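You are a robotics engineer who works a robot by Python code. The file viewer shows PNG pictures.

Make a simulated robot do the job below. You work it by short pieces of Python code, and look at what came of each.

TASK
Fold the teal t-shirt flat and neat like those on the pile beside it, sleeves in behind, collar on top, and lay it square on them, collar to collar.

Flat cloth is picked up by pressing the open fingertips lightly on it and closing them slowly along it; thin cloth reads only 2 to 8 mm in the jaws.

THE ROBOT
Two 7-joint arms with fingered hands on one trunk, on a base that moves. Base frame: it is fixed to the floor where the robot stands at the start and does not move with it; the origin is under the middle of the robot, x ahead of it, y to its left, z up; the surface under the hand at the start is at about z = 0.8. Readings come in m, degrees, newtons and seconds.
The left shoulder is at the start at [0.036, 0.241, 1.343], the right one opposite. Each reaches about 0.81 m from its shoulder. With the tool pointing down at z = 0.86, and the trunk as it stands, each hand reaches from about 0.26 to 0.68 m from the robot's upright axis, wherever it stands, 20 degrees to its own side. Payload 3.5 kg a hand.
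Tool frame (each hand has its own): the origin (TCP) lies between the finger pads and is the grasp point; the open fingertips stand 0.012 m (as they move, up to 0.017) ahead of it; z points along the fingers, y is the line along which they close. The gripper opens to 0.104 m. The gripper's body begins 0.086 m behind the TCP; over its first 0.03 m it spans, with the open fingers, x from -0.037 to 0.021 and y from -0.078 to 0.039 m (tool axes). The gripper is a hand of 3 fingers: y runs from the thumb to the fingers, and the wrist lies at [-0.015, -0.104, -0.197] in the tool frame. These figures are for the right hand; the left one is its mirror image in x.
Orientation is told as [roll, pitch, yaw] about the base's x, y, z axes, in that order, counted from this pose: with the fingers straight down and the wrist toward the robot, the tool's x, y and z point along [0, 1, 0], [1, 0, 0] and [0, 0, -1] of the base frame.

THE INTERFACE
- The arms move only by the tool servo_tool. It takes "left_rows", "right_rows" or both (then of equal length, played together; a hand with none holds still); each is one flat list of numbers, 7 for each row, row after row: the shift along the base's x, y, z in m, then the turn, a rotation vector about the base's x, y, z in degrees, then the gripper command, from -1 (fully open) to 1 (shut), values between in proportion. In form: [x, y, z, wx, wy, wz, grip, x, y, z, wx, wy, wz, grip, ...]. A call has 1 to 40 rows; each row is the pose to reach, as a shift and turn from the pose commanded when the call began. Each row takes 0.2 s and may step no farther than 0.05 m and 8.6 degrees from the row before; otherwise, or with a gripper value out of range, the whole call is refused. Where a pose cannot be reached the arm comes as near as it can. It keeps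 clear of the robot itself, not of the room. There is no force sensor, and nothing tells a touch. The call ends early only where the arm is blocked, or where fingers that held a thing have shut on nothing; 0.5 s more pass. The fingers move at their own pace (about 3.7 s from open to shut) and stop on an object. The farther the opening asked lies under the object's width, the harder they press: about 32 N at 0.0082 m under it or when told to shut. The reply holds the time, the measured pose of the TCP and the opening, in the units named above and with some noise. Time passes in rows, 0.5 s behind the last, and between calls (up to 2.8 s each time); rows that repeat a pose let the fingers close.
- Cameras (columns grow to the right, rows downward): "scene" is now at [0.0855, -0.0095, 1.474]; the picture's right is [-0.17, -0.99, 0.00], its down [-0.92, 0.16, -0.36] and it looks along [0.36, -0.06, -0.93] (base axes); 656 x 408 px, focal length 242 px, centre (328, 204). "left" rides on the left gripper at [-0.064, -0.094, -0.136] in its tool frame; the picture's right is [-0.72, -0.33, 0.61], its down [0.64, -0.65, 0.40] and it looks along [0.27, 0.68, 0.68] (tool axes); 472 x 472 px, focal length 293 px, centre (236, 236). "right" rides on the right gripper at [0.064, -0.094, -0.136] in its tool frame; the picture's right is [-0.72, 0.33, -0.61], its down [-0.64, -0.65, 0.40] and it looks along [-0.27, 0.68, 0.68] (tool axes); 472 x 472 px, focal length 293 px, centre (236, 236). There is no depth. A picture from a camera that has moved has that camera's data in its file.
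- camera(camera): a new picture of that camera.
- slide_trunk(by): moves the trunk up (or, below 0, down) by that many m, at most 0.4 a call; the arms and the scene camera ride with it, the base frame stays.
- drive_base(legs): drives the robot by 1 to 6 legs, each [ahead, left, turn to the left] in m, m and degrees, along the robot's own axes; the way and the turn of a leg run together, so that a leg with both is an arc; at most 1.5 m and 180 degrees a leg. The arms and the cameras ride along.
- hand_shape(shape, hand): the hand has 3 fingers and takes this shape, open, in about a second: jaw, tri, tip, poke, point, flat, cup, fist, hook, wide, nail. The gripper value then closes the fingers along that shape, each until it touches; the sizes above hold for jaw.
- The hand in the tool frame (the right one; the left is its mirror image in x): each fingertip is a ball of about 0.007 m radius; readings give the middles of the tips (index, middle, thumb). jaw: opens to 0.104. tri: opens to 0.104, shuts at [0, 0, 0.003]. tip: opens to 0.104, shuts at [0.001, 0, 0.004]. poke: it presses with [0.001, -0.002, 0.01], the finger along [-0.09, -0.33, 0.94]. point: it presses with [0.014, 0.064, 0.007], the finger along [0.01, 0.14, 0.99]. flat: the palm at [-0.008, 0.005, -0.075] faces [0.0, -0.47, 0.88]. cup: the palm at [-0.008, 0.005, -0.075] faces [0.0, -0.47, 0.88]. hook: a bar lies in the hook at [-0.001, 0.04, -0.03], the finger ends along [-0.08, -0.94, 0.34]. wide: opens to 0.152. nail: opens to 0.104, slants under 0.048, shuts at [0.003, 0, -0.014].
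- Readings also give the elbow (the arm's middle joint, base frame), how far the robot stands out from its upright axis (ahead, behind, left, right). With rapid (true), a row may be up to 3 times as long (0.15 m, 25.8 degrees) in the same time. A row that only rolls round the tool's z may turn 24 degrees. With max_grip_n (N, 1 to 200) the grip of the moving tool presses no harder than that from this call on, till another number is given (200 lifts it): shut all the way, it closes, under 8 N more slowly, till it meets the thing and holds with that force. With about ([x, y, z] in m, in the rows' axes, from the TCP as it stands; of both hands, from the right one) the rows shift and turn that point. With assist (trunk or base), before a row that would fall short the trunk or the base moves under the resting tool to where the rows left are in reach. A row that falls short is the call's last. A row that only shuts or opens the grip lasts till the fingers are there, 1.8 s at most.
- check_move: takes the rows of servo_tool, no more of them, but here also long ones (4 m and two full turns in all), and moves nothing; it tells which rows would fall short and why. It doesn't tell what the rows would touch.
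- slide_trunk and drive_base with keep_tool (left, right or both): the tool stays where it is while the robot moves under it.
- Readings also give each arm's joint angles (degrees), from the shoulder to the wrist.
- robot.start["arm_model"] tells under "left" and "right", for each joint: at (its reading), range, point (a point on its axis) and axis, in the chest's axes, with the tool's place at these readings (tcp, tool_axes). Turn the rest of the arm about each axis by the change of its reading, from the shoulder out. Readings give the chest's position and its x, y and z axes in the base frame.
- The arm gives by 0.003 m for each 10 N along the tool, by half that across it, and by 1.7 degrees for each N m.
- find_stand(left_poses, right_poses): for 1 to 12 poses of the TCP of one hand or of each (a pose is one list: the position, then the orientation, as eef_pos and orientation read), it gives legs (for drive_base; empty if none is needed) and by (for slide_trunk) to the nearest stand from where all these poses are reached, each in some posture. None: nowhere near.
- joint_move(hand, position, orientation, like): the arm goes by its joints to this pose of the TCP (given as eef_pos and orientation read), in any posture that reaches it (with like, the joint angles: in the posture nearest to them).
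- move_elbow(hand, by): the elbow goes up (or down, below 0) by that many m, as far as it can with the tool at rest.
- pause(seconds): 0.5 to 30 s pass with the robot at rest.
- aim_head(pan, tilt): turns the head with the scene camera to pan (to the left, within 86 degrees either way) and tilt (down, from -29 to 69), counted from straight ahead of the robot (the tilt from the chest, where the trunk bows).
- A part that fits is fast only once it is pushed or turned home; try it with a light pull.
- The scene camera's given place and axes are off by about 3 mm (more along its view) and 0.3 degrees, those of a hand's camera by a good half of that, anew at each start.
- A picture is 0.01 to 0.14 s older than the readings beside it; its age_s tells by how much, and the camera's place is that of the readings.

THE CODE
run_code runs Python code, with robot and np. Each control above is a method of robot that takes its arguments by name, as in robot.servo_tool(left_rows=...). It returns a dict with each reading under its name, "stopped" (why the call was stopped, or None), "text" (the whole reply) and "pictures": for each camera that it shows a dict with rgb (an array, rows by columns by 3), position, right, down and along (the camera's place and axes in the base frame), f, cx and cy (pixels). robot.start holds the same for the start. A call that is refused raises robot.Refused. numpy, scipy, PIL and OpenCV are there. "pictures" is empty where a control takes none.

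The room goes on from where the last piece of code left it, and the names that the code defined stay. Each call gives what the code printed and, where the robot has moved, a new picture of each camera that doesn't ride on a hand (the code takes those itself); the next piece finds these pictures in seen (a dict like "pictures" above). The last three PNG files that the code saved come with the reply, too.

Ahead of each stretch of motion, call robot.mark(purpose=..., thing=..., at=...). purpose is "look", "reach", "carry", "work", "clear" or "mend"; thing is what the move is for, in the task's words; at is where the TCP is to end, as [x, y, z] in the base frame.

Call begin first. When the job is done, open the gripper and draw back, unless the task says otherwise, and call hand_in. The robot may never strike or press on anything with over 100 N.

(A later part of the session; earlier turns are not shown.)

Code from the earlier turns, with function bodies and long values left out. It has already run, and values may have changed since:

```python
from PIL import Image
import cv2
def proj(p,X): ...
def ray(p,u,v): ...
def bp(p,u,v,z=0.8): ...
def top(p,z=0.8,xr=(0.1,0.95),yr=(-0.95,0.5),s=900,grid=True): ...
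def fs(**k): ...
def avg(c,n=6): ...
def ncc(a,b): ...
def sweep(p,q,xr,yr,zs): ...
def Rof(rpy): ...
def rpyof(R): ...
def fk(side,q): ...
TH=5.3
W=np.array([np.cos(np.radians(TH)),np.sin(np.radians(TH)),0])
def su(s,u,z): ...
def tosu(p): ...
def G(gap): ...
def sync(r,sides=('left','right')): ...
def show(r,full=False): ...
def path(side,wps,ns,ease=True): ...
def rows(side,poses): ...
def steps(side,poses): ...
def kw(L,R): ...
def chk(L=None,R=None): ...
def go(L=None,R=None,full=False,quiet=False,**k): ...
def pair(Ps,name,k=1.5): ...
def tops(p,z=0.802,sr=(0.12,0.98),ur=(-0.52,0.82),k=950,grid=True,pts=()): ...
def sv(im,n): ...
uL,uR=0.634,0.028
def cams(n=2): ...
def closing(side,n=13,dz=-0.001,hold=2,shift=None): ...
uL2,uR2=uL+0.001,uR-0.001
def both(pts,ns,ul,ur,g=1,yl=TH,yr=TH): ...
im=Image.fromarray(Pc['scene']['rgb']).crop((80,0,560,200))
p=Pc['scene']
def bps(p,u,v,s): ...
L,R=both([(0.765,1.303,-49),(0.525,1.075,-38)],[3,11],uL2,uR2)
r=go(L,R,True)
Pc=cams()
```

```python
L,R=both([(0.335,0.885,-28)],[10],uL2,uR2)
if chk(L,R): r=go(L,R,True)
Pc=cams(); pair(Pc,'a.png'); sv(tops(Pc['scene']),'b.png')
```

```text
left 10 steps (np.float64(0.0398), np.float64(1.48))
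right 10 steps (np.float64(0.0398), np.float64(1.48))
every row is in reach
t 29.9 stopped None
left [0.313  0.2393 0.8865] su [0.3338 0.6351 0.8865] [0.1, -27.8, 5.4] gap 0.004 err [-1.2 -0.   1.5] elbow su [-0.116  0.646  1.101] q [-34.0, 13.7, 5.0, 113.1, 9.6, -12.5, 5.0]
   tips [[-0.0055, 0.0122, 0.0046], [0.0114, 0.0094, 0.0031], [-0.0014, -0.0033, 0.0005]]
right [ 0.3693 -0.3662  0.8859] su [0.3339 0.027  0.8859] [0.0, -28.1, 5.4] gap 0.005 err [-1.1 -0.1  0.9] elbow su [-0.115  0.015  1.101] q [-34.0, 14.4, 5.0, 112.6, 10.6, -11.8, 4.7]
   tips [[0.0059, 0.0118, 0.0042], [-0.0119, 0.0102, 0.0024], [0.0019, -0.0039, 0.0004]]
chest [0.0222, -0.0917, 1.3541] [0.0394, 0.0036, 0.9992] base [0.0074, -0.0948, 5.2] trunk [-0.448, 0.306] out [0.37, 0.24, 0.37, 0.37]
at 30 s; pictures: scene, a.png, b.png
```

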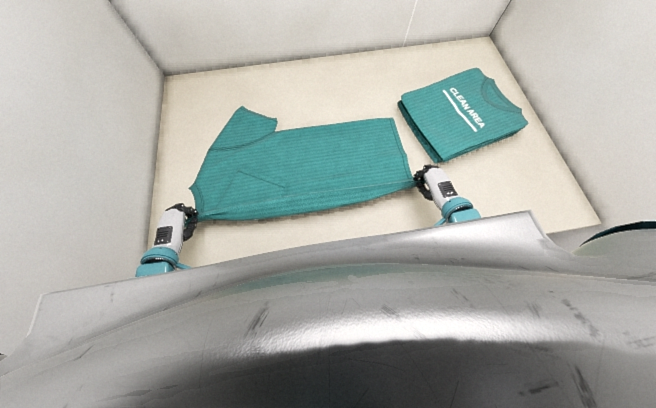

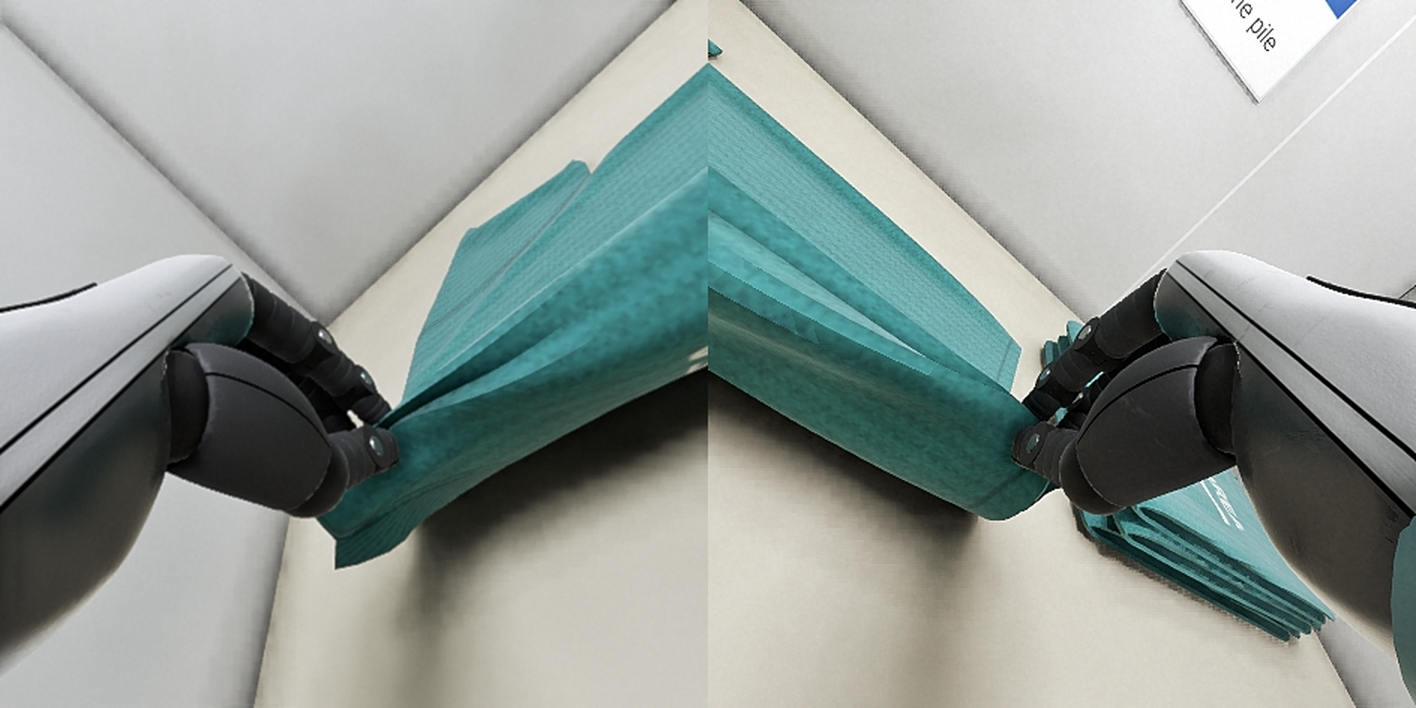

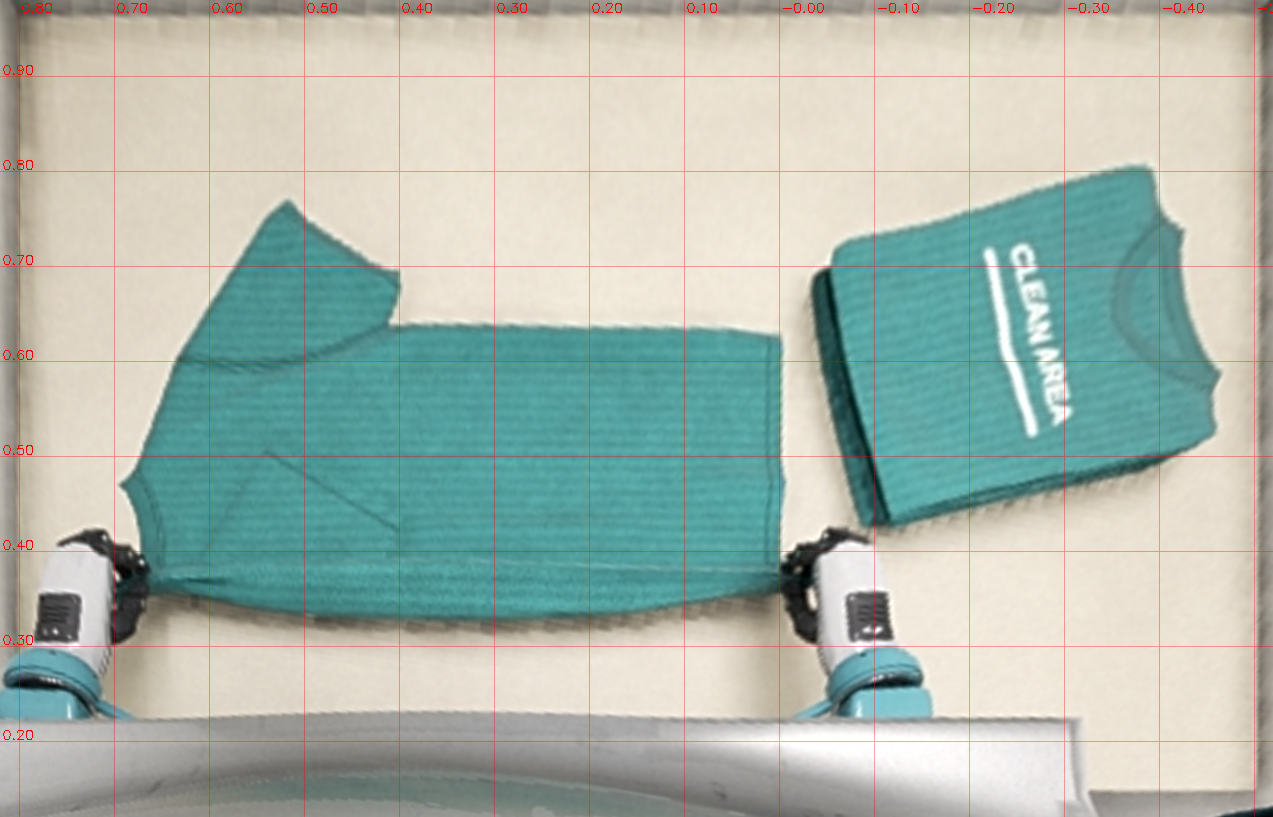

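```python
L,R=both([(0.272,0.826,-30)],[5],uL2,uR2)
if chk(L,R): r=go(L,R)
Pa=cams(); pair(Pa,'a.png')
robot.mark(purpose='clear',thing='teal t-shirt',at=[float(x) for x in su(0.25,uR,0.90)])
L,R=both([(0.268,0.827,-30)],[6],uL2,uR2,g=G(0.032))
L=[(p,Rr,G(0.032)) for p,Rr,g in L]; R=[(p,Rr,G(0.032)) for p,Rr,g in R]
r=go(L,R,True)
Pc=cams(); pair(Pc,'b.png'); sv(tops(Pc['scene']),'c.png')
```

```text
left 5 steps (np.float64(0.0255), np.float64(0.59))
right 5 steps (np.float64(0.0255), np.float64(0.59))
every row is in reach
t 31.6 stopped None
left [0.2508 0.2332 0.8277] su [0.2713 0.6348 0.8277] [-0.3, -29.7, 5.6] gap 0.004 err [-0.7 -0.3  1.7] elbow su [-0.141  0.641  1.115] q [-39.5, 12.7, 2.9, 100.3, 9.0, 7.8, 4.4]
right [ 0.3071 -0.3722  0.8271] su [0.2714 0.0267 0.8271] [-0.2, -29.8, 5.5] gap 0.005 err [-0.6 -0.3  1.1] elbow su [-0.14   0.022  1.115] q [-39.4, 13.2, 3.0, 99.9, 9.6, 8.2, 3.7]
t 34.0 stopped None
left [0.2466 0.2337 0.8287] su [0.2671 0.6356 0.8287] [-0.3, -29.5, 5.6] gap 0.0334 err [-0.9  0.6  1.7] elbow su [-0.144  0.641  1.118] q [-40.3, 12.8, 3.1, 100.8, 9.1, 8.0, 4.4]
   tips [[-0.0053, 0.0242, 0.0045], [0.0107, 0.023, 0.0046], [0.0002, -0.0239, 0.0026]]
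right [ 0.3026 -0.3724  0.8281] su [0.2669 0.027  0.8281] [-0.2, -29.7, 5.4] gap 0.0348 err [-1.1 -0.1  1.1] elbow su [-0.144  0.022  1.118] q [-40.3, 13.1, 3.1, 100.5, 9.6, 8.3, 3.7]
   tips [[0.0058, 0.0232, 0.0047], [-0.0114, 0.024, 0.0029], [-0.0002, -0.0237, 0.003]]
chest [0.0221, -0.0917, 1.3541] [0.0394, 0.0037, 0.9992] base [0.0074, -0.0948, 5.2] trunk [-0.448, 0.306] out [0.31, 0.24, 0.36, 0.37]
at 34 s; pictures: scene, a.png, b.png, c.png
```

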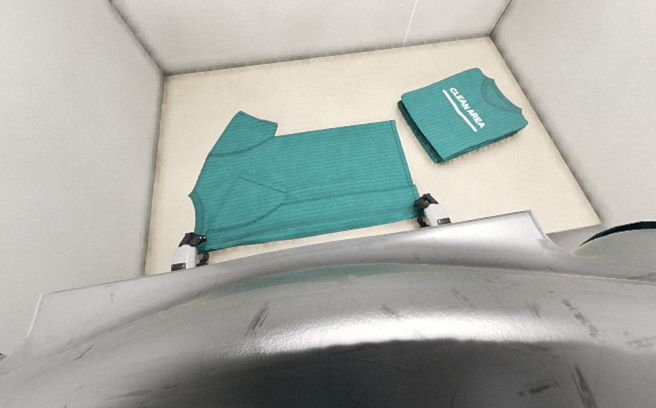

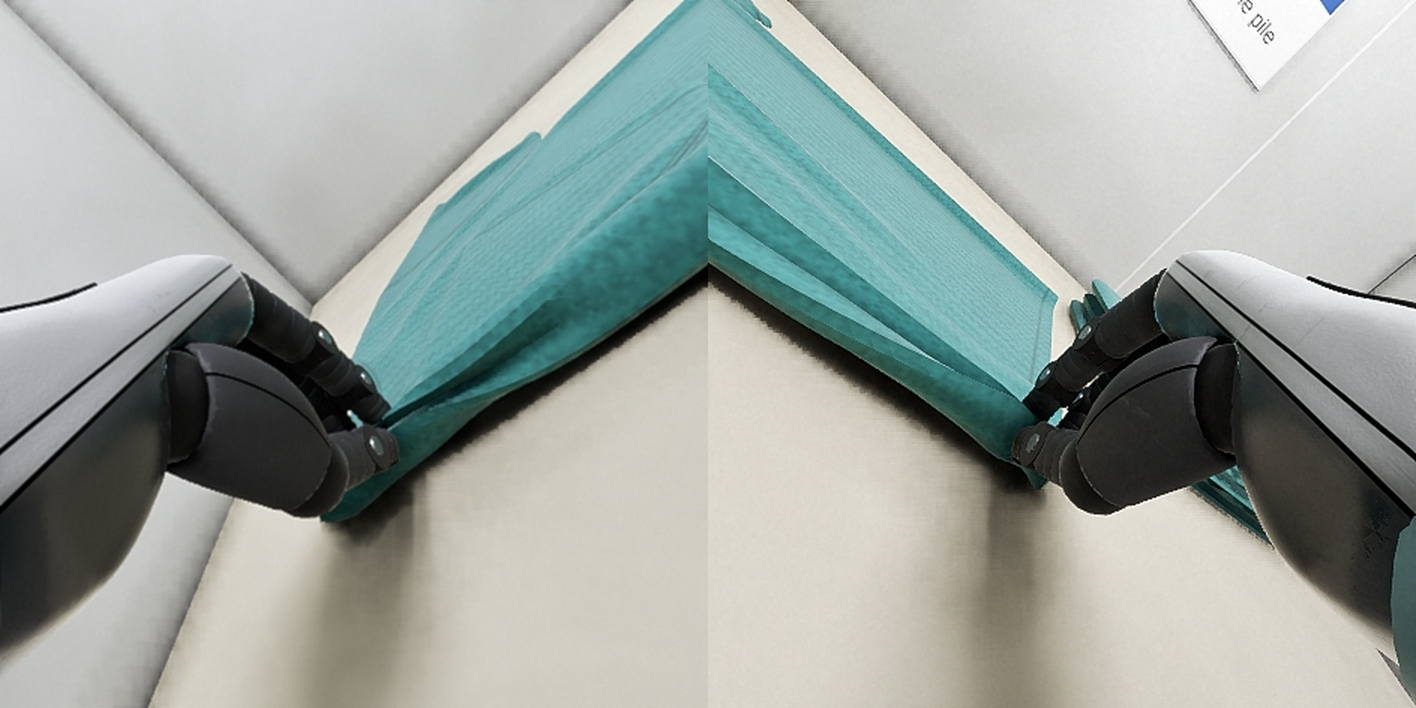

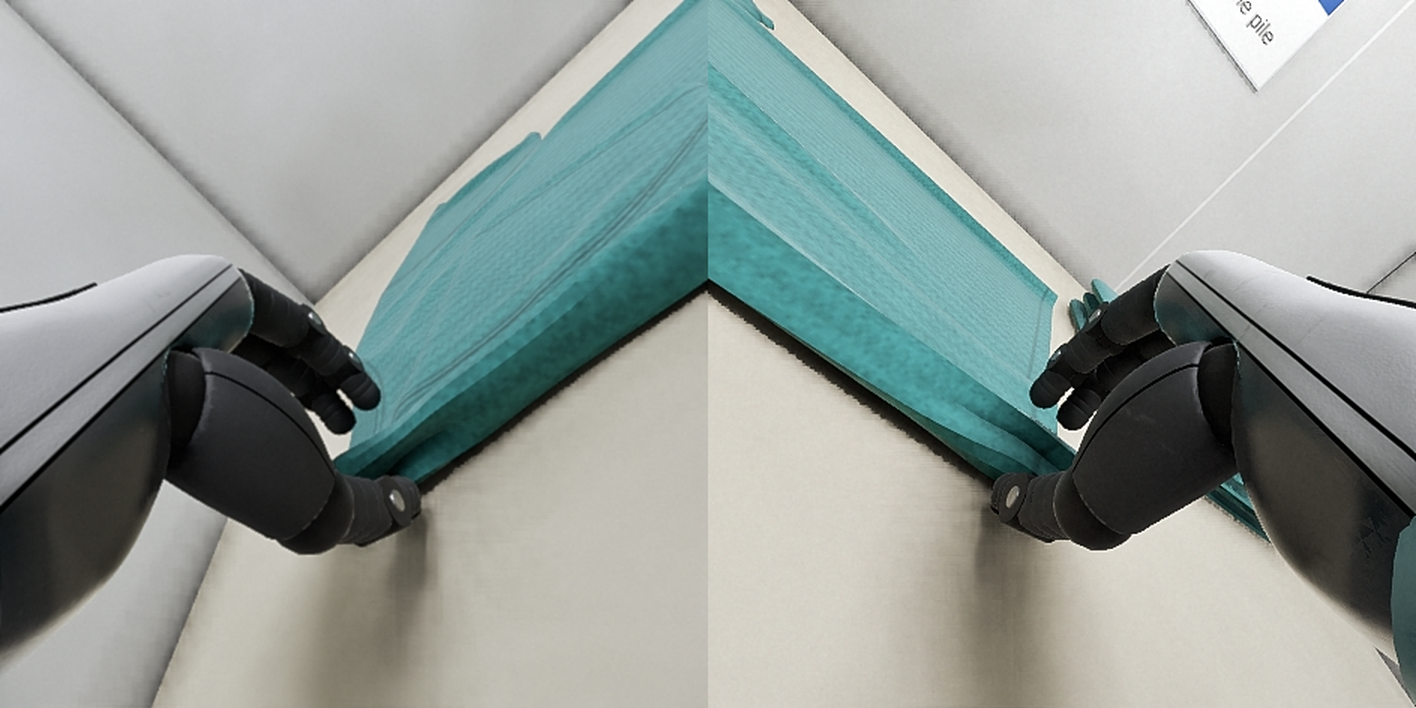

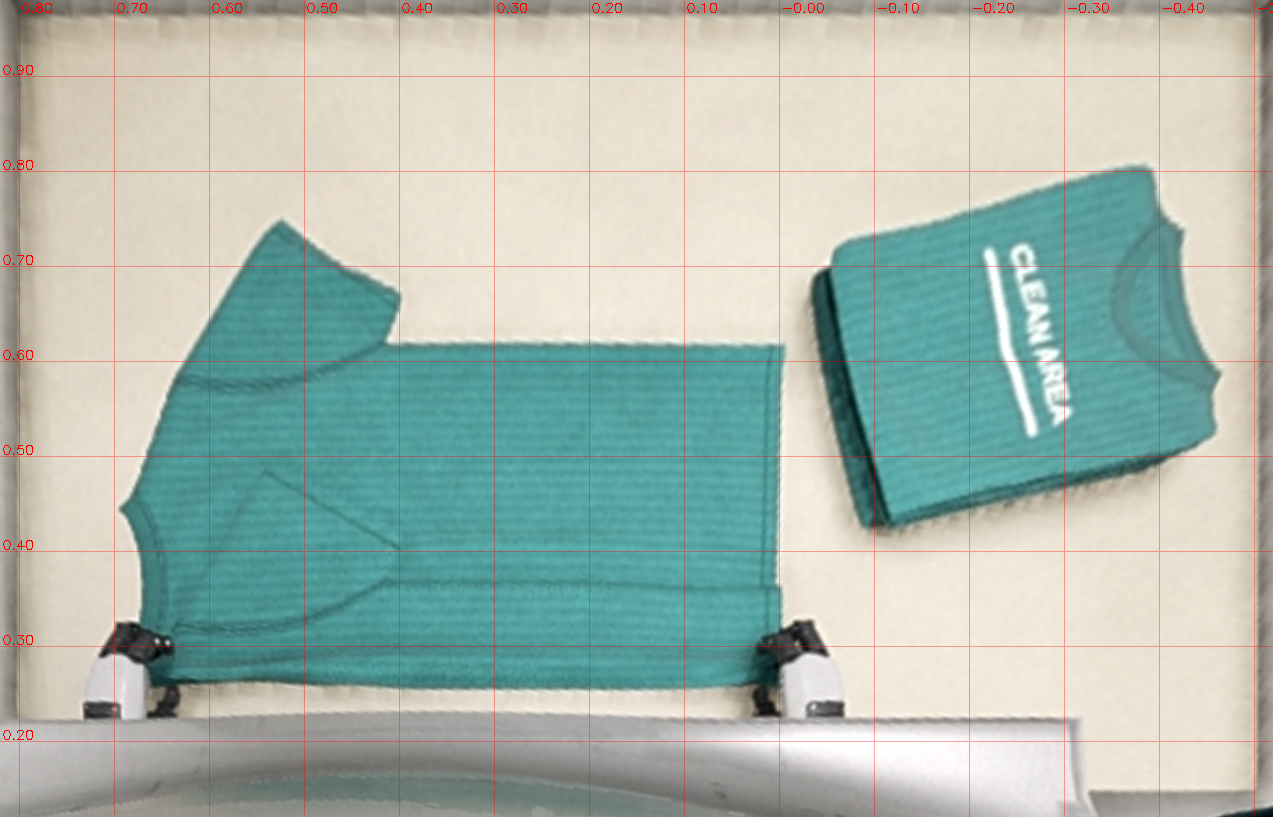

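```python
L,R=both([(0.256,0.845,-29),(0.262,0.89,-25)],[2,2],uL2,uR2,g=G(0.036))
if chk(L,R): r=go(L,R)
Pc=cams(3); pair(Pc,'a.png'); sv(tops(Pc['scene'],0.804,(0.2,0.8),(-0.1,0.8),1500),'b.png')
```

```text
left 4 steps (np.float64(0.0259), np.float64(2.2))
right 4 steps (np.float64(0.0259), np.float64(2.2))
every row is in reach
t 35.3 stopped None
left [0.2406 0.2322 0.8919] su [0.261  0.6347 0.8919] [-0.1, -24.7, 5.5] gap 0.0358 err [-0.9 -0.4  1.9] elbow su [-0.171  0.646  1.142] q [-47.5, 13.3, 7.1, 120.5, 10.0, -9.8, 5.3]
right [ 0.2968 -0.3732  0.8916] su [0.2611 0.0267 0.8916] [-0.2, -24.6, 5.4] gap 0.0371 err [-0.9 -0.4  1.6] elbow su [-0.171  0.016  1.143] q [-47.5, 13.9, 7.3, 120.2, 10.8, -9.7, 4.8]
at 35 s; pictures: scene, a.png, b.png
```

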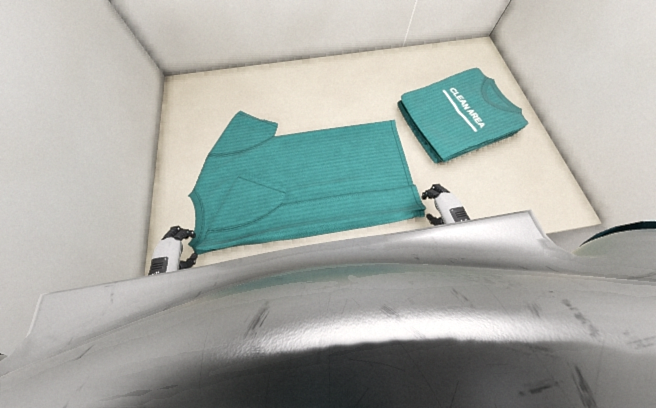

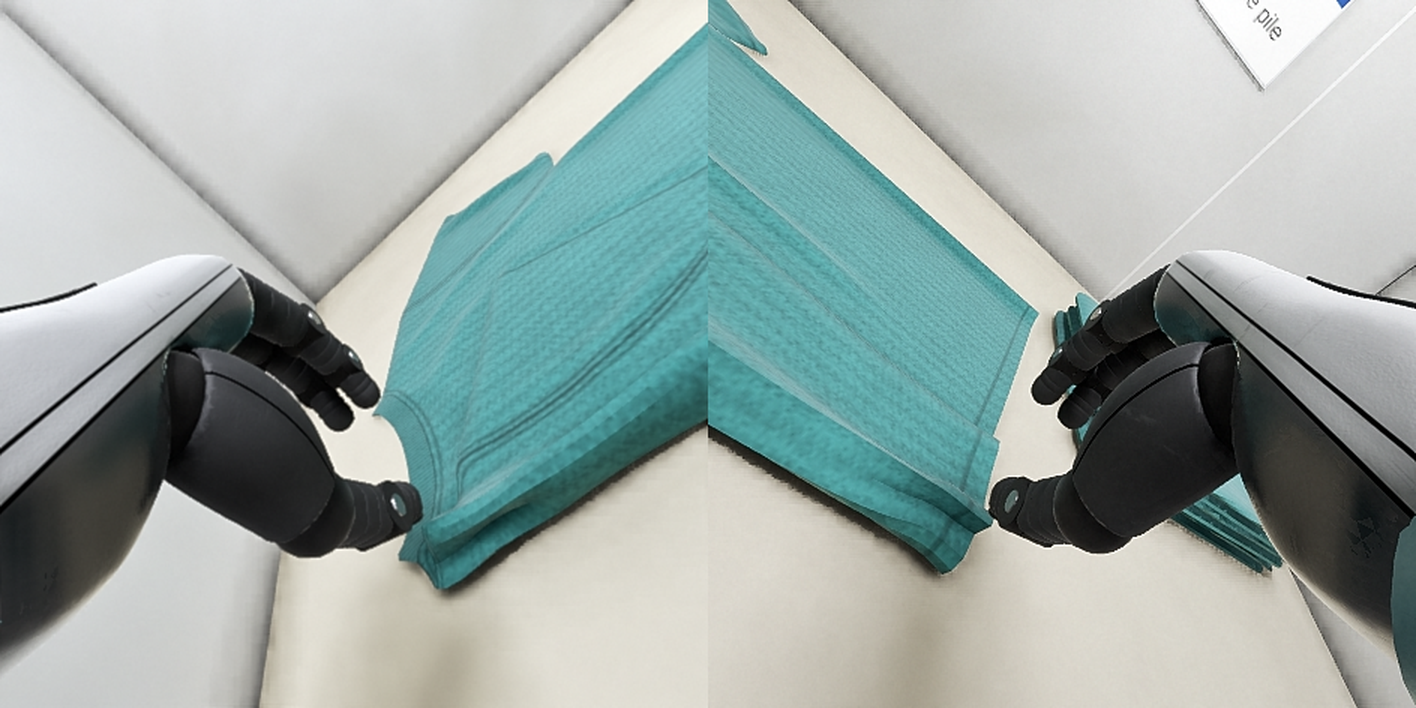

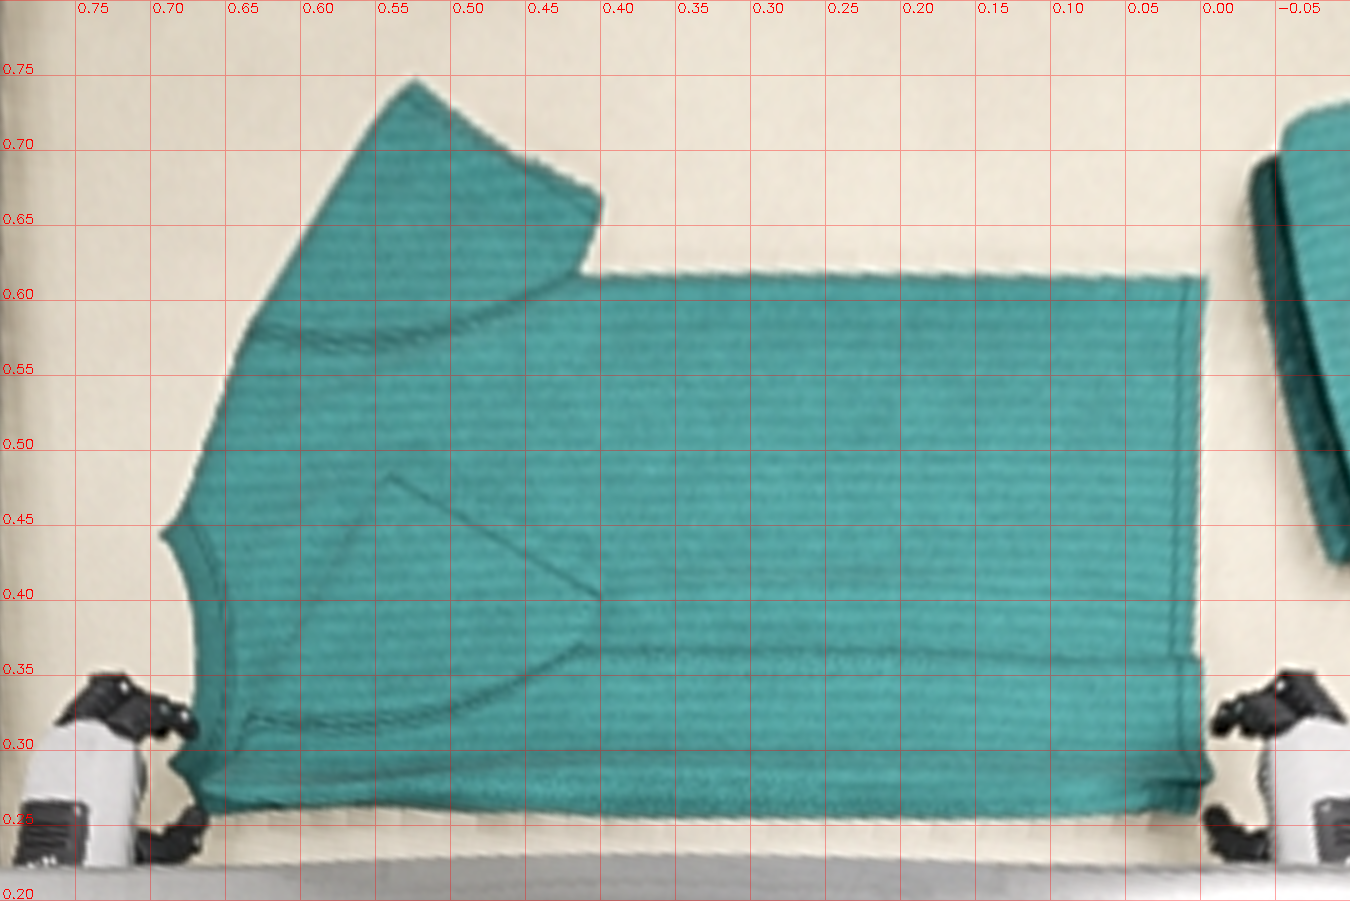

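```python
P3=cams(6)
def crop(p,box,k,name=None,grid=True):
    im=Image.fromarray(p['rgb']).crop(box); im=np.array(im.resize((im.width*k,im.height*k),Image.LANCZOS))
    if grid:
        for x in range((box[0]//20+1)*20,box[2],20): cv2.line(im,((x-box[0])*k,0),((x-box[0])*k,8),(255,0,0),1); cv2.putText(im,str(x),((x-box[0])*k-10,20),0,0.4,(255,0,0),1)
        for y in range((box[1]//20+1)*20,box[3],20): cv2.line(im,(0,(y-box[1])*k),(8,(y-box[1])*k),(255,0,0),1); cv2.putText(im,str(y),(10,(y-box[1])*k+4),0,0.4,(255,0,0),1)
    if name: sv(im,name)
    return im
def enh(im):
    g=im.astype(float); g=255*(g/255)**0.75; return g.astype(np.uint8)
sv(enh(crop(P3['left'],(240,220,472,420),5)),'a.png'); sv(enh(crop(P3['right'],(0,200,232,400),5)),'b.png')
sv(enh(np.hstack([crop(P3['scene'],(175,205,255,265),8),crop(P3['scene'],(365,175,445,235),8)])),'c.png')
```

```text
at 35 s; pictures: a.png, b.png, c.png
```

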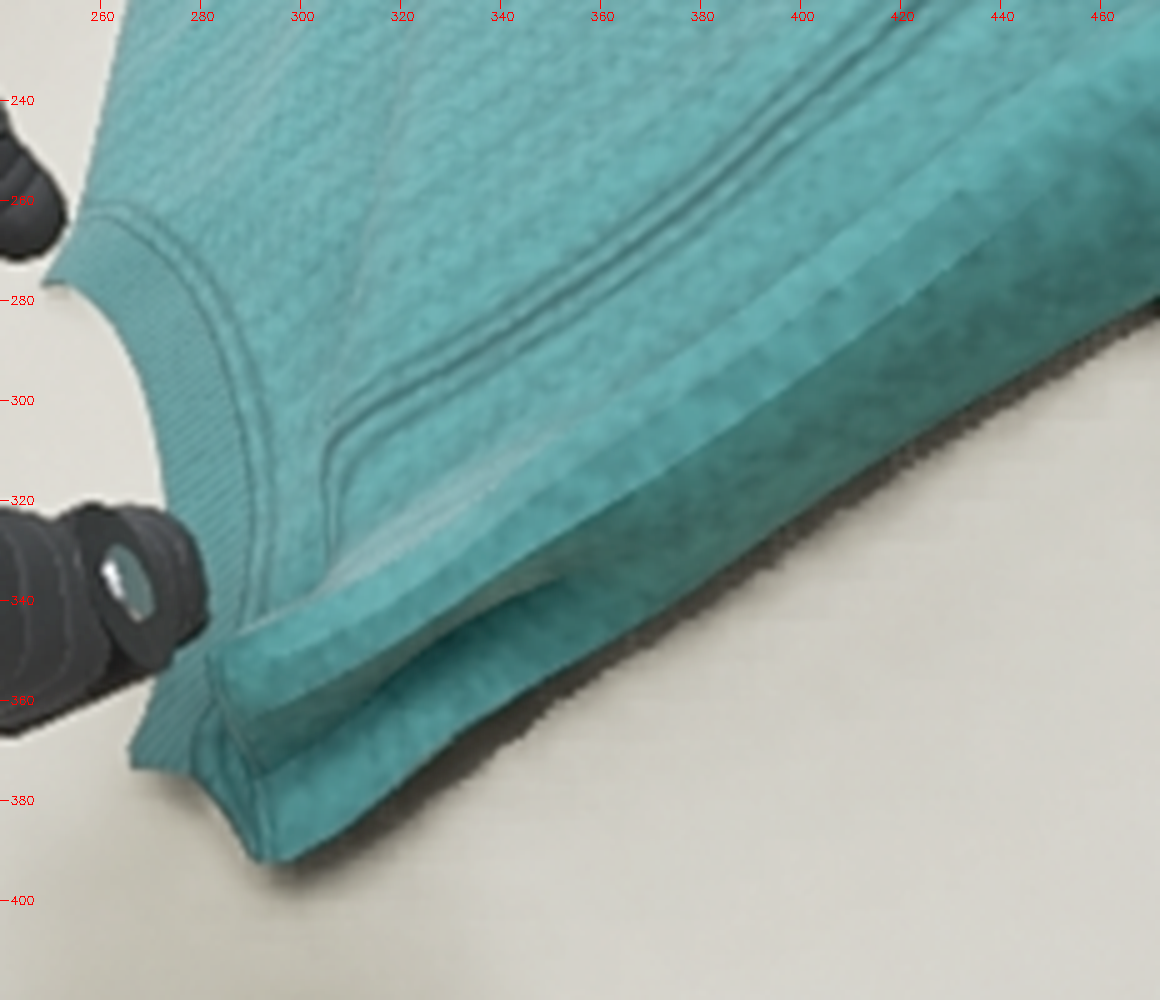

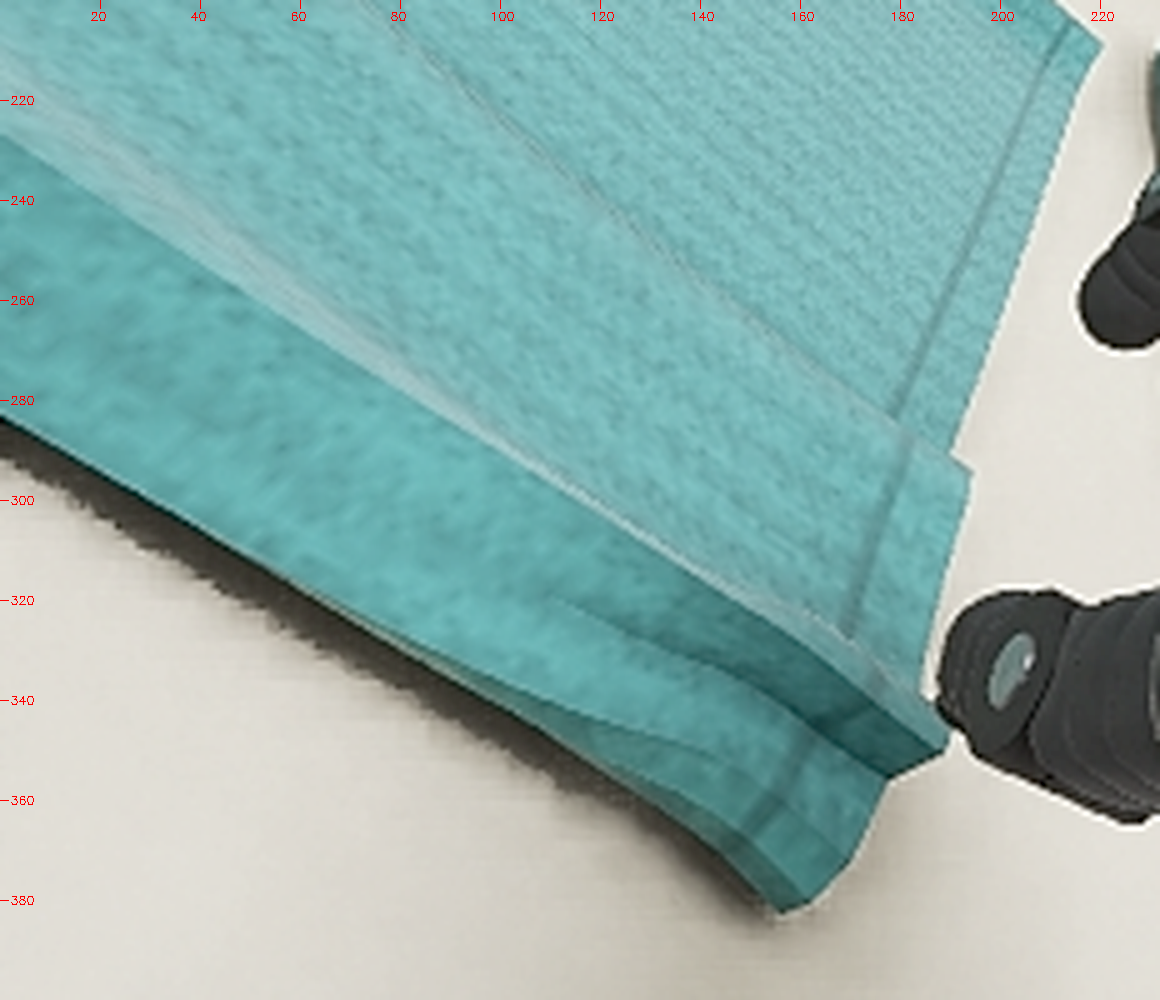

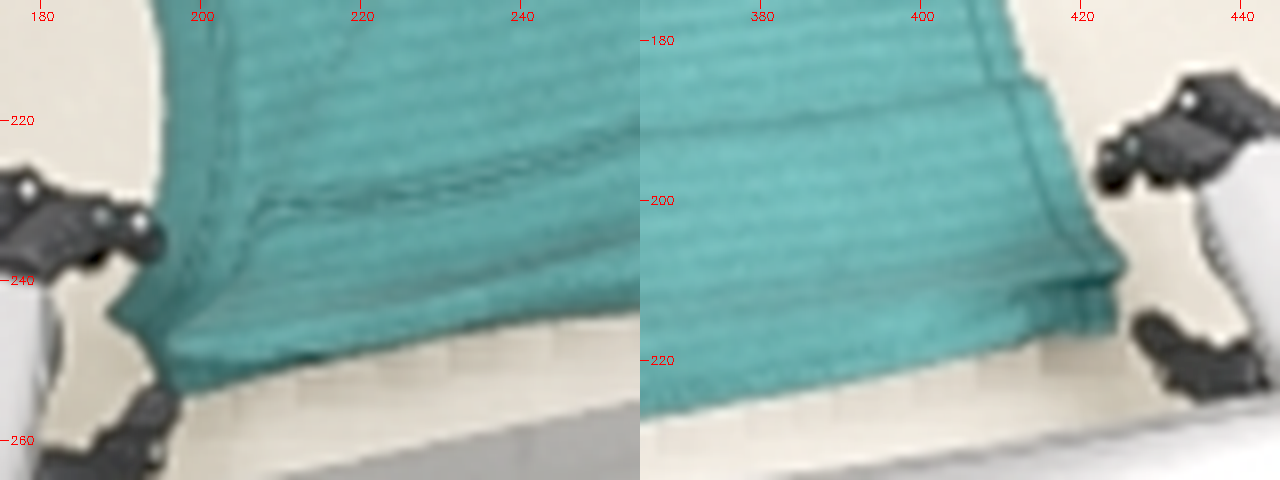

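```python
def tri(*obs):
    A=np.zeros((3,3)); b=np.zeros(3)
    for p,(u,v) in obs:
        d=ray(p,u,v); d/=np.linalg.norm(d); M=np.eye(3)-np.outer(d,d); A+=M; b+=M@p['position']
    X=np.linalg.solve(A,b)
    res=[np.linalg.norm(np.cross(X-p['position'],ray(p,*uv)/np.linalg.norm(ray(p,*uv)))) for p,uv in obs]
    return tosu(X).round(4), round(max(res),4)
S,Lc,Rc=P3['scene'],P3['left'],P3['right']
print('R upper',tri((Rc,(189.5,348)),(S,(425.8,208))))
print('R groove',tri((Rc,(177.5,356)),(S,(423.8,210.5))))
print('R lower',tri((Rc,(162,380)),(S,(424.3,216.3))))
print('R flap corner',tri((Rc,(194.5,294.5)),(S,(415.5,185))))
print('R far corner',tri((Rc,(220,209)),(S,(394.5,121))))
print('L upper',tri((Lc,(283,349)),(S,(195.5,248.5))))
print('L lower',tri((Lc,(293,392.5)),(S,(197.5,254.5))))
print('L collar',tri((Lc,(266,373)),(S,(188.3,244))))
print('L seam',tri((Lc,(305,306)),(S,(207.5,231))))
# roll height along the length by plane sweep
zs=np.arange(0.795,0.84,0.001)
sv(np.vstack([tops(Lc,0.805,(0.22,0.42),(0.3,0.75),2800),tops(Rc,0.805,(0.22,0.42),(-0.05,0.40),2800)]),'a.png')
```

```text
R upper (array([0.2751, 0.0047, 0.8289]), np.float64(0.0009))
R groove (array([0.2712, 0.0082, 0.8201]), np.float64(0.0006))
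R lower (array([0.2564, 0.0084, 0.8098]), np.float64(0.0014))
R flap corner (array([0.3581, 0.0033, 0.8109]), np.float64(0.0007))
R far corner (array([0.6018, 0.0031, 0.8154]), np.float64(0.0002))
L upper (array([0.266 , 0.6511, 0.8375]), np.float64(0.0006))
L lower (array([0.256 , 0.6635, 0.8093]), np.float64(0.0042))
L collar (array([0.2924, 0.6915, 0.8018]), np.float64(0.0022))
L seam (array([0.3189, 0.6333, 0.8117]), np.float64(0.002))
at 35 s; pictures: a.png
```

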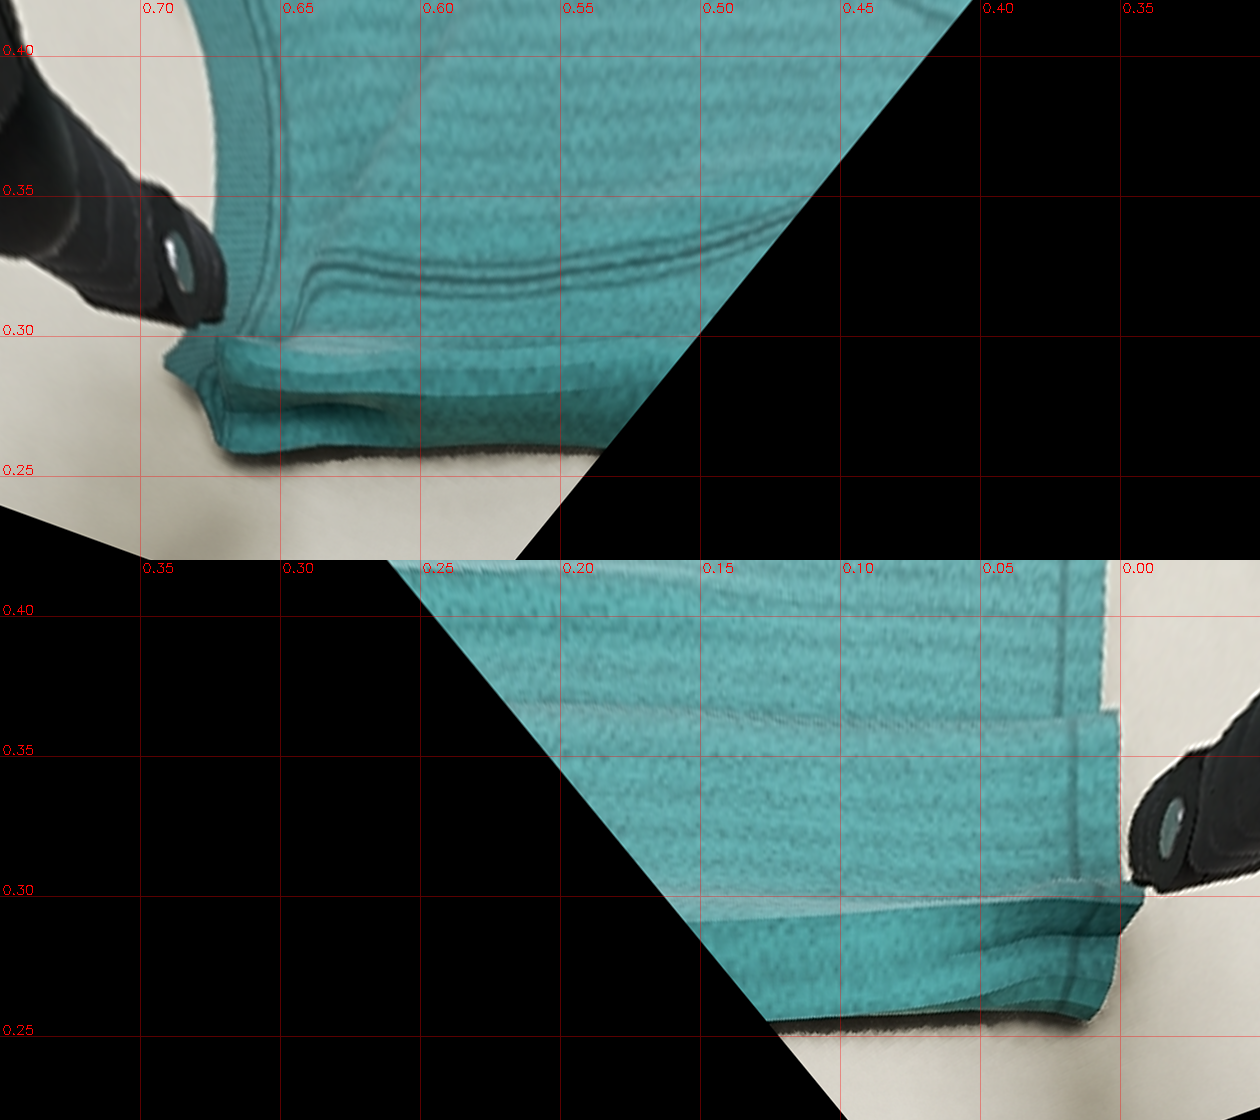

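```python
robot.mark(purpose='mend',thing='teal t-shirt',at=[float(x) for x in su(0.24,0.03,0.825)])
L=path('left',[(su(0.269,0.630,0.852),[0,-6,TH],G(0.034)),(su(0.270,0.630,0.826),[0,-4,TH],G(0.034))],[4,3])
R=path('right',[(su(0.273,0.030,0.852),[0,-6,TH],G(0.034)),(su(0.274,0.030,0.825),[0,-4,TH],G(0.034))],[4,3])
if chk(L,R): r=go(L,R)
Pa=cams(); pair(Pa,'a.png')
```

```text
left 7 steps (np.float64(0.0128), np.float64(6.46))
right 7 steps (np.float64(0.0131), np.float64(6.46))
every row is in reach
t 37.1 stopped None
left [0.2499 0.2282 0.8279] su [0.2699 0.6299 0.8279] [0.0, -4.1, 5.6] gap 0.0346 err [-0.1 -0.1  1.9] elbow su [-0.114  0.653  1.102] q [-33.9, 15.2, 3.1, 114.3, 10.3, -37.2, 6.2]
right [ 0.3087 -0.3691  0.8265] su [0.2733 0.0297 0.8265] [0.2, -4.0, 5.3] gap 0.0359 err [-0.7 -0.4  1.5] elbow su [-0.111  0.004  1.102] q [-33.3, 16.5, 3.2, 113.4, 11.9, -36.9, 5.9]
at 37 s; pictures: scene, a.png
```

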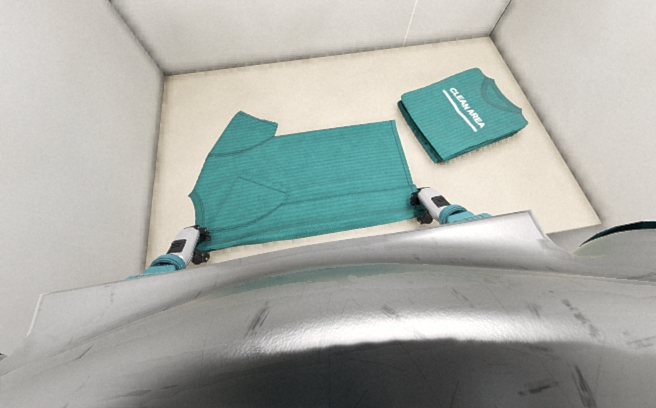

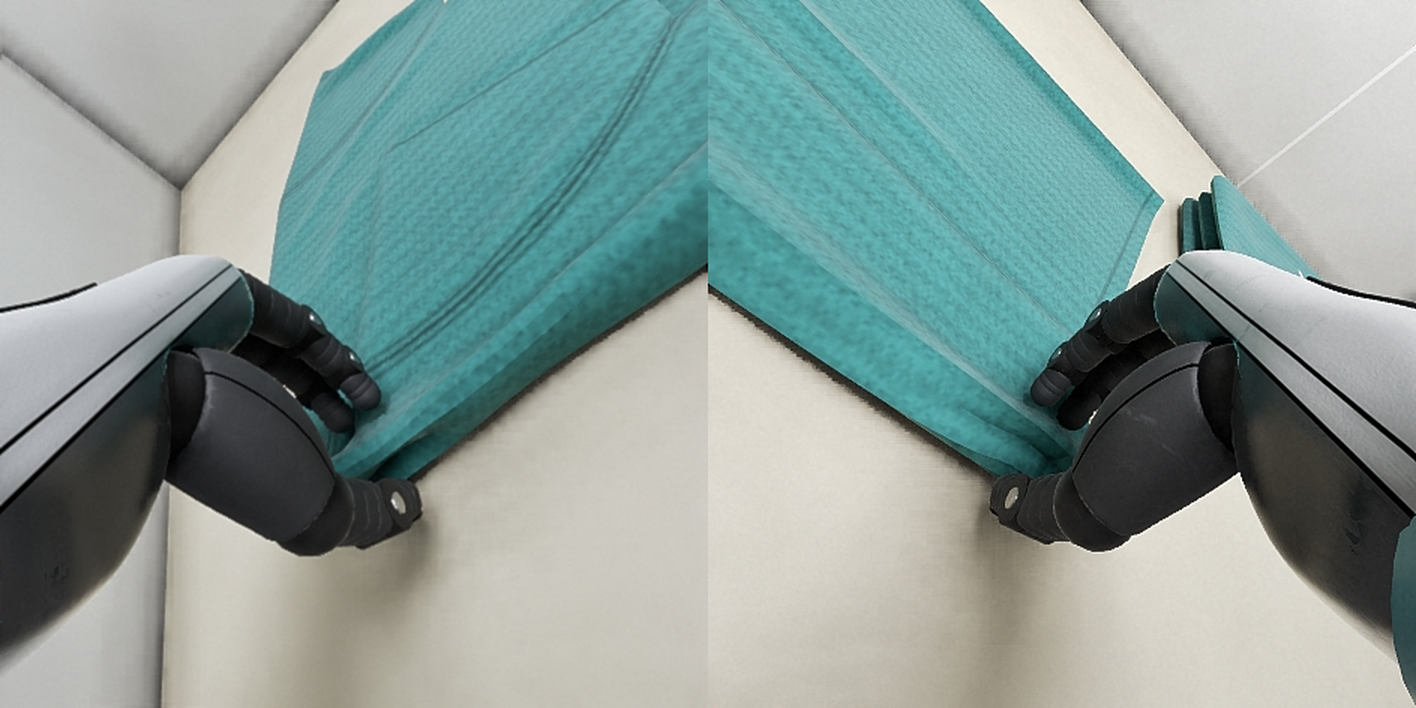

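```python
Pa=cams(5)
sv(enh(np.hstack([crop(Pa['left'],(190,220,350,380),4),crop(Pa['right'],(122,220,282,380),4)])),'a.png')
zs=np.arange(0.798,0.84,0.001)
def sweep2(p,q,sr,ur,zs,k=2000):
    out=[]
    for z in zs:
        f=lambda pp:(lambda a:cv2.GaussianBlur(a,(0,0),1.5)-cv2.GaussianBlur(a,(0,0),8))(tops(pp,z,sr,ur,k,False)[...,1].astype(float))
        out.append(ncc(f(p),f(q)))
    i=int(np.argmax(out)); return round(zs[i],4),round(out[i],2)
for s0 in np.arange(0.255,0.34,0.01):
    print(round(s0+0.006,3),'L',sweep2(Pa['left'],P3['left'],(s0,s0+0.012),(0.565,0.61),zs),'R',sweep2(Pa['right'],P3['right'],(s0,s0+0.012),(0.05,0.095),zs))
```

```text
0.261 L (np.float64(0.801), np.float64(0.98)) R (np.float64(0.819), np.float64(0.93))
0.271 L (np.float64(0.826), np.float64(0.9)) R (np.float64(0.827), np.float64(0.87))
0.281 L (np.float64(0.821), np.float64(0.64)) R (np.float64(0.823), np.float64(0.4))
0.291 L (np.float64(0.815), np.float64(0.78)) R (np.float64(0.818), np.float64(0.6))
0.301 L (np.float64(0.809), np.float64(0.98)) R (np.float64(0.814), np.float64(0.87))
0.311 L (np.float64(0.808), np.float64(1.0)) R (np.float64(0.812), np.float64(0.87))
0.321 L (np.float64(0.808), np.float64(1.0)) R (np.float64(0.813), np.float64(0.88))
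0.331 L (np.float64(0.808), np.float64(0.99)) R (np.float64(0.815), np.float64(0.88))
0.341 L (np.float64(0.809), np.float64(0.98)) R (np.float64(0.817), np.float64(0.8))
at 37 s; pictures: a.png
```

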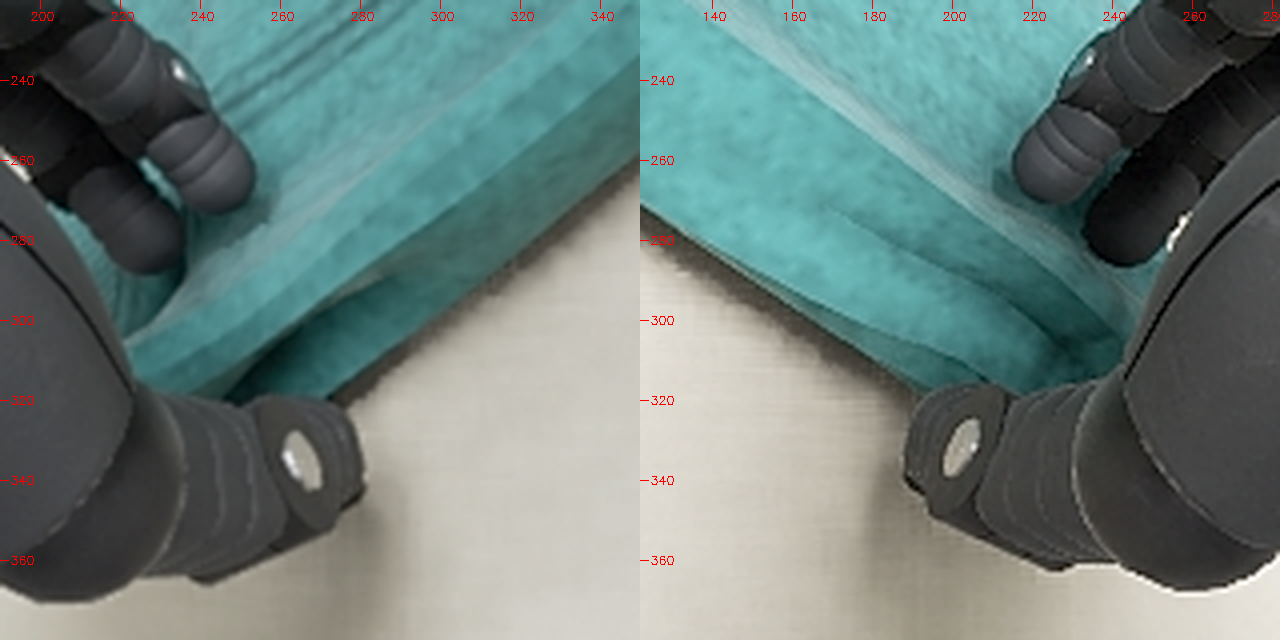

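```python
r=go(closing('left',7,-0.003,1),closing('right',7,-0.002,1),True)
Pc=cams(); pair(Pc,'a.png')
```

```text
t 39.8 stopped None
left [0.2496 0.2284 0.8244] su [0.2696 0.6301 0.8244] [0.0, -4.0, 5.6] gap 0.0062 err [-0.4  0.1  1.4] elbow su [-0.114  0.653  1.101] q [-33.8, 15.1, 3.0, 113.5, 10.2, -36.6, 6.1]
   tips [[-0.0057, 0.0117, 0.0027], [0.012, 0.007, 0.002], [-0.0011, -0.0043, 0.0001]]
right [ 0.3087 -0.3689  0.8246] su [0.2733 0.0299 0.8246] [0.2, -4.1, 5.3] gap 0.0018 err [-0.7 -0.2  1.6] elbow su [-0.11   0.005  1.101] q [-33.2, 16.5, 3.1, 112.9, 11.8, -36.5, 5.9]
   tips [[0.0058, 0.005, 0.0024], [-0.0121, 0.0041, 0.0012], [-0.0002, 0.0029, -0.0021]]
chest [0.0222, -0.0916, 1.3541] [0.0395, 0.0037, 0.9992] base [0.0074, -0.0948, 5.2] trunk [-0.448, 0.306] out [0.32, 0.24, 0.38, 0.38]
at 41 s; pictures: scene, a.png
```

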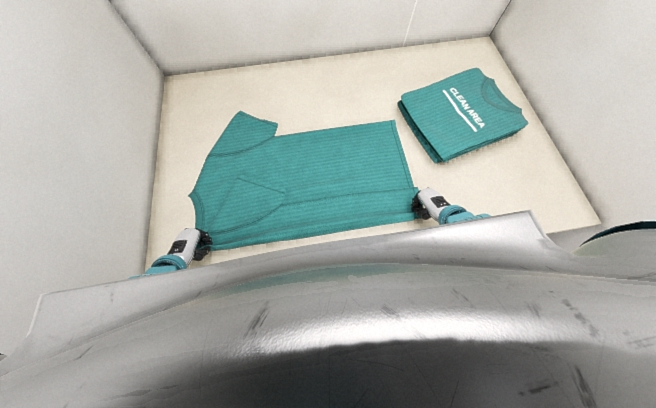

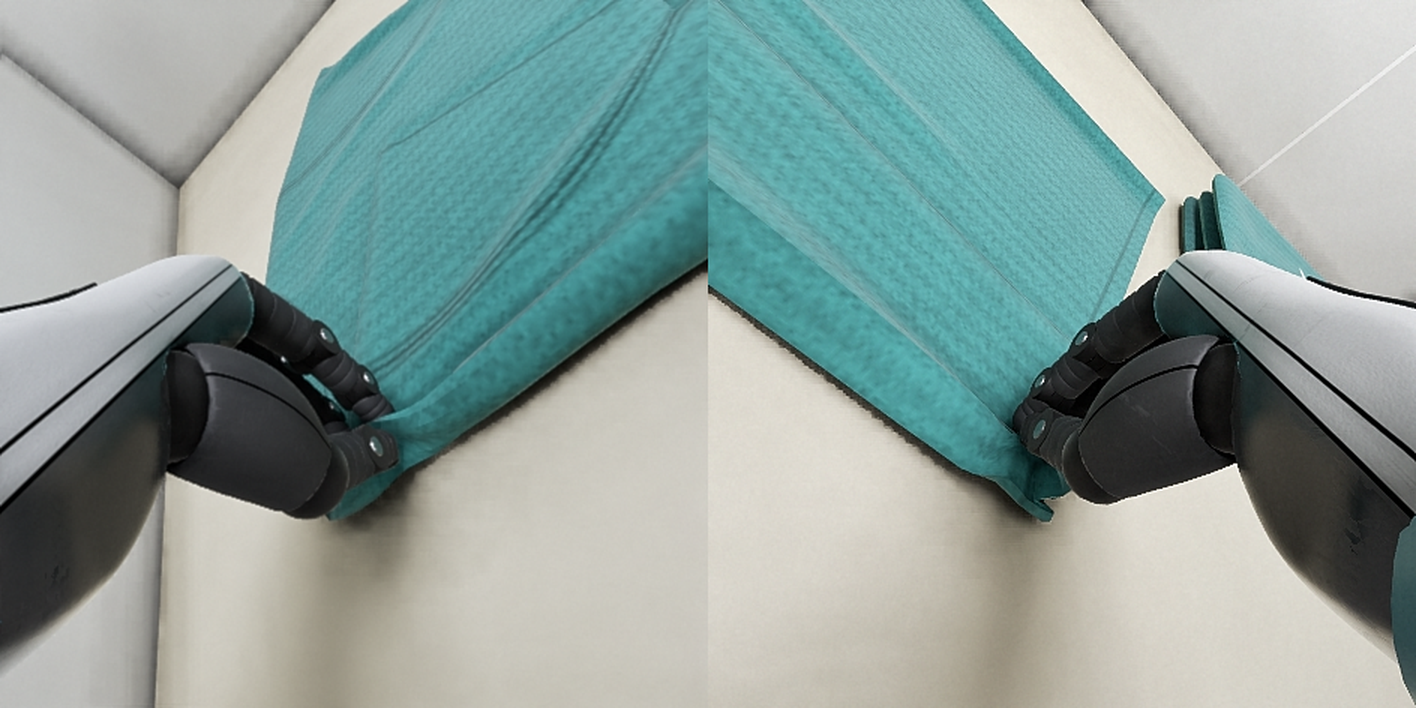

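```python
sv(enh(crop(Pc['right'],(150,230,290,370),6)),'c.png')
L=path('left',[(su(0.255,0.631,0.836),[0,-10,TH],1),(su(0.238,0.631,0.830),[0,-18,TH],1)],[2,3])
R=path('right',[(su(0.257,0.029,0.836),[0,-10,TH],1),(su(0.238,0.029,0.830),[0,-18,TH],1)],[2,3])
if chk(L,R): r=go(L,R,True)
Pc=cams(); pair(Pc,'a.png'); sv(tops(Pc['scene'],0.804,(0.2,0.8),(-0.1,0.8),1500),'b.png')
```

```text
left 5 steps (np.float64(0.0112), np.float64(3.71))
right 5 steps (np.float64(0.0122), np.float64(3.71))
every row is in reach
t 42.4 stopped None
left [0.2168 0.2263 0.8321] su [0.2368 0.631  0.8321] [0.0, -17.9, 5.4] gap 0.0008 err [-1.2 -0.1  2.1] elbow su [-0.163  0.643  1.133] q [-45.0, 12.9, 4.4, 111.2, 9.2, -9.5, 4.5]
   tips [[-0.0061, 0.0098, 0.0045], [0.0117, 0.0065, 0.0023], [-0.0013, -0.0034, 0.0009]]
right [ 0.2729 -0.3731  0.8314] su [0.2373 0.029  0.8314] [-0.1, -17.9, 5.3] gap 0.0 err [-0.7 -0.1  1.4] elbow su [-0.161  0.018  1.133] q [-44.9, 13.8, 4.6, 110.9, 10.2, -9.4, 4.2]
   tips [[0.007, 0.0074, 0.0049], [-0.0068, 0.005, 0.0035], [0.0029, 0.0023, -0.0004]]
chest [0.0223, -0.0918, 1.3541] [0.0395, 0.0036, 0.9992] base [0.0074, -0.0948, 5.2] trunk [-0.448, 0.306] out [0.28, 0.24, 0.36, 0.37]
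at 43 s; pictures: scene, c.png, a.png, b.png
```

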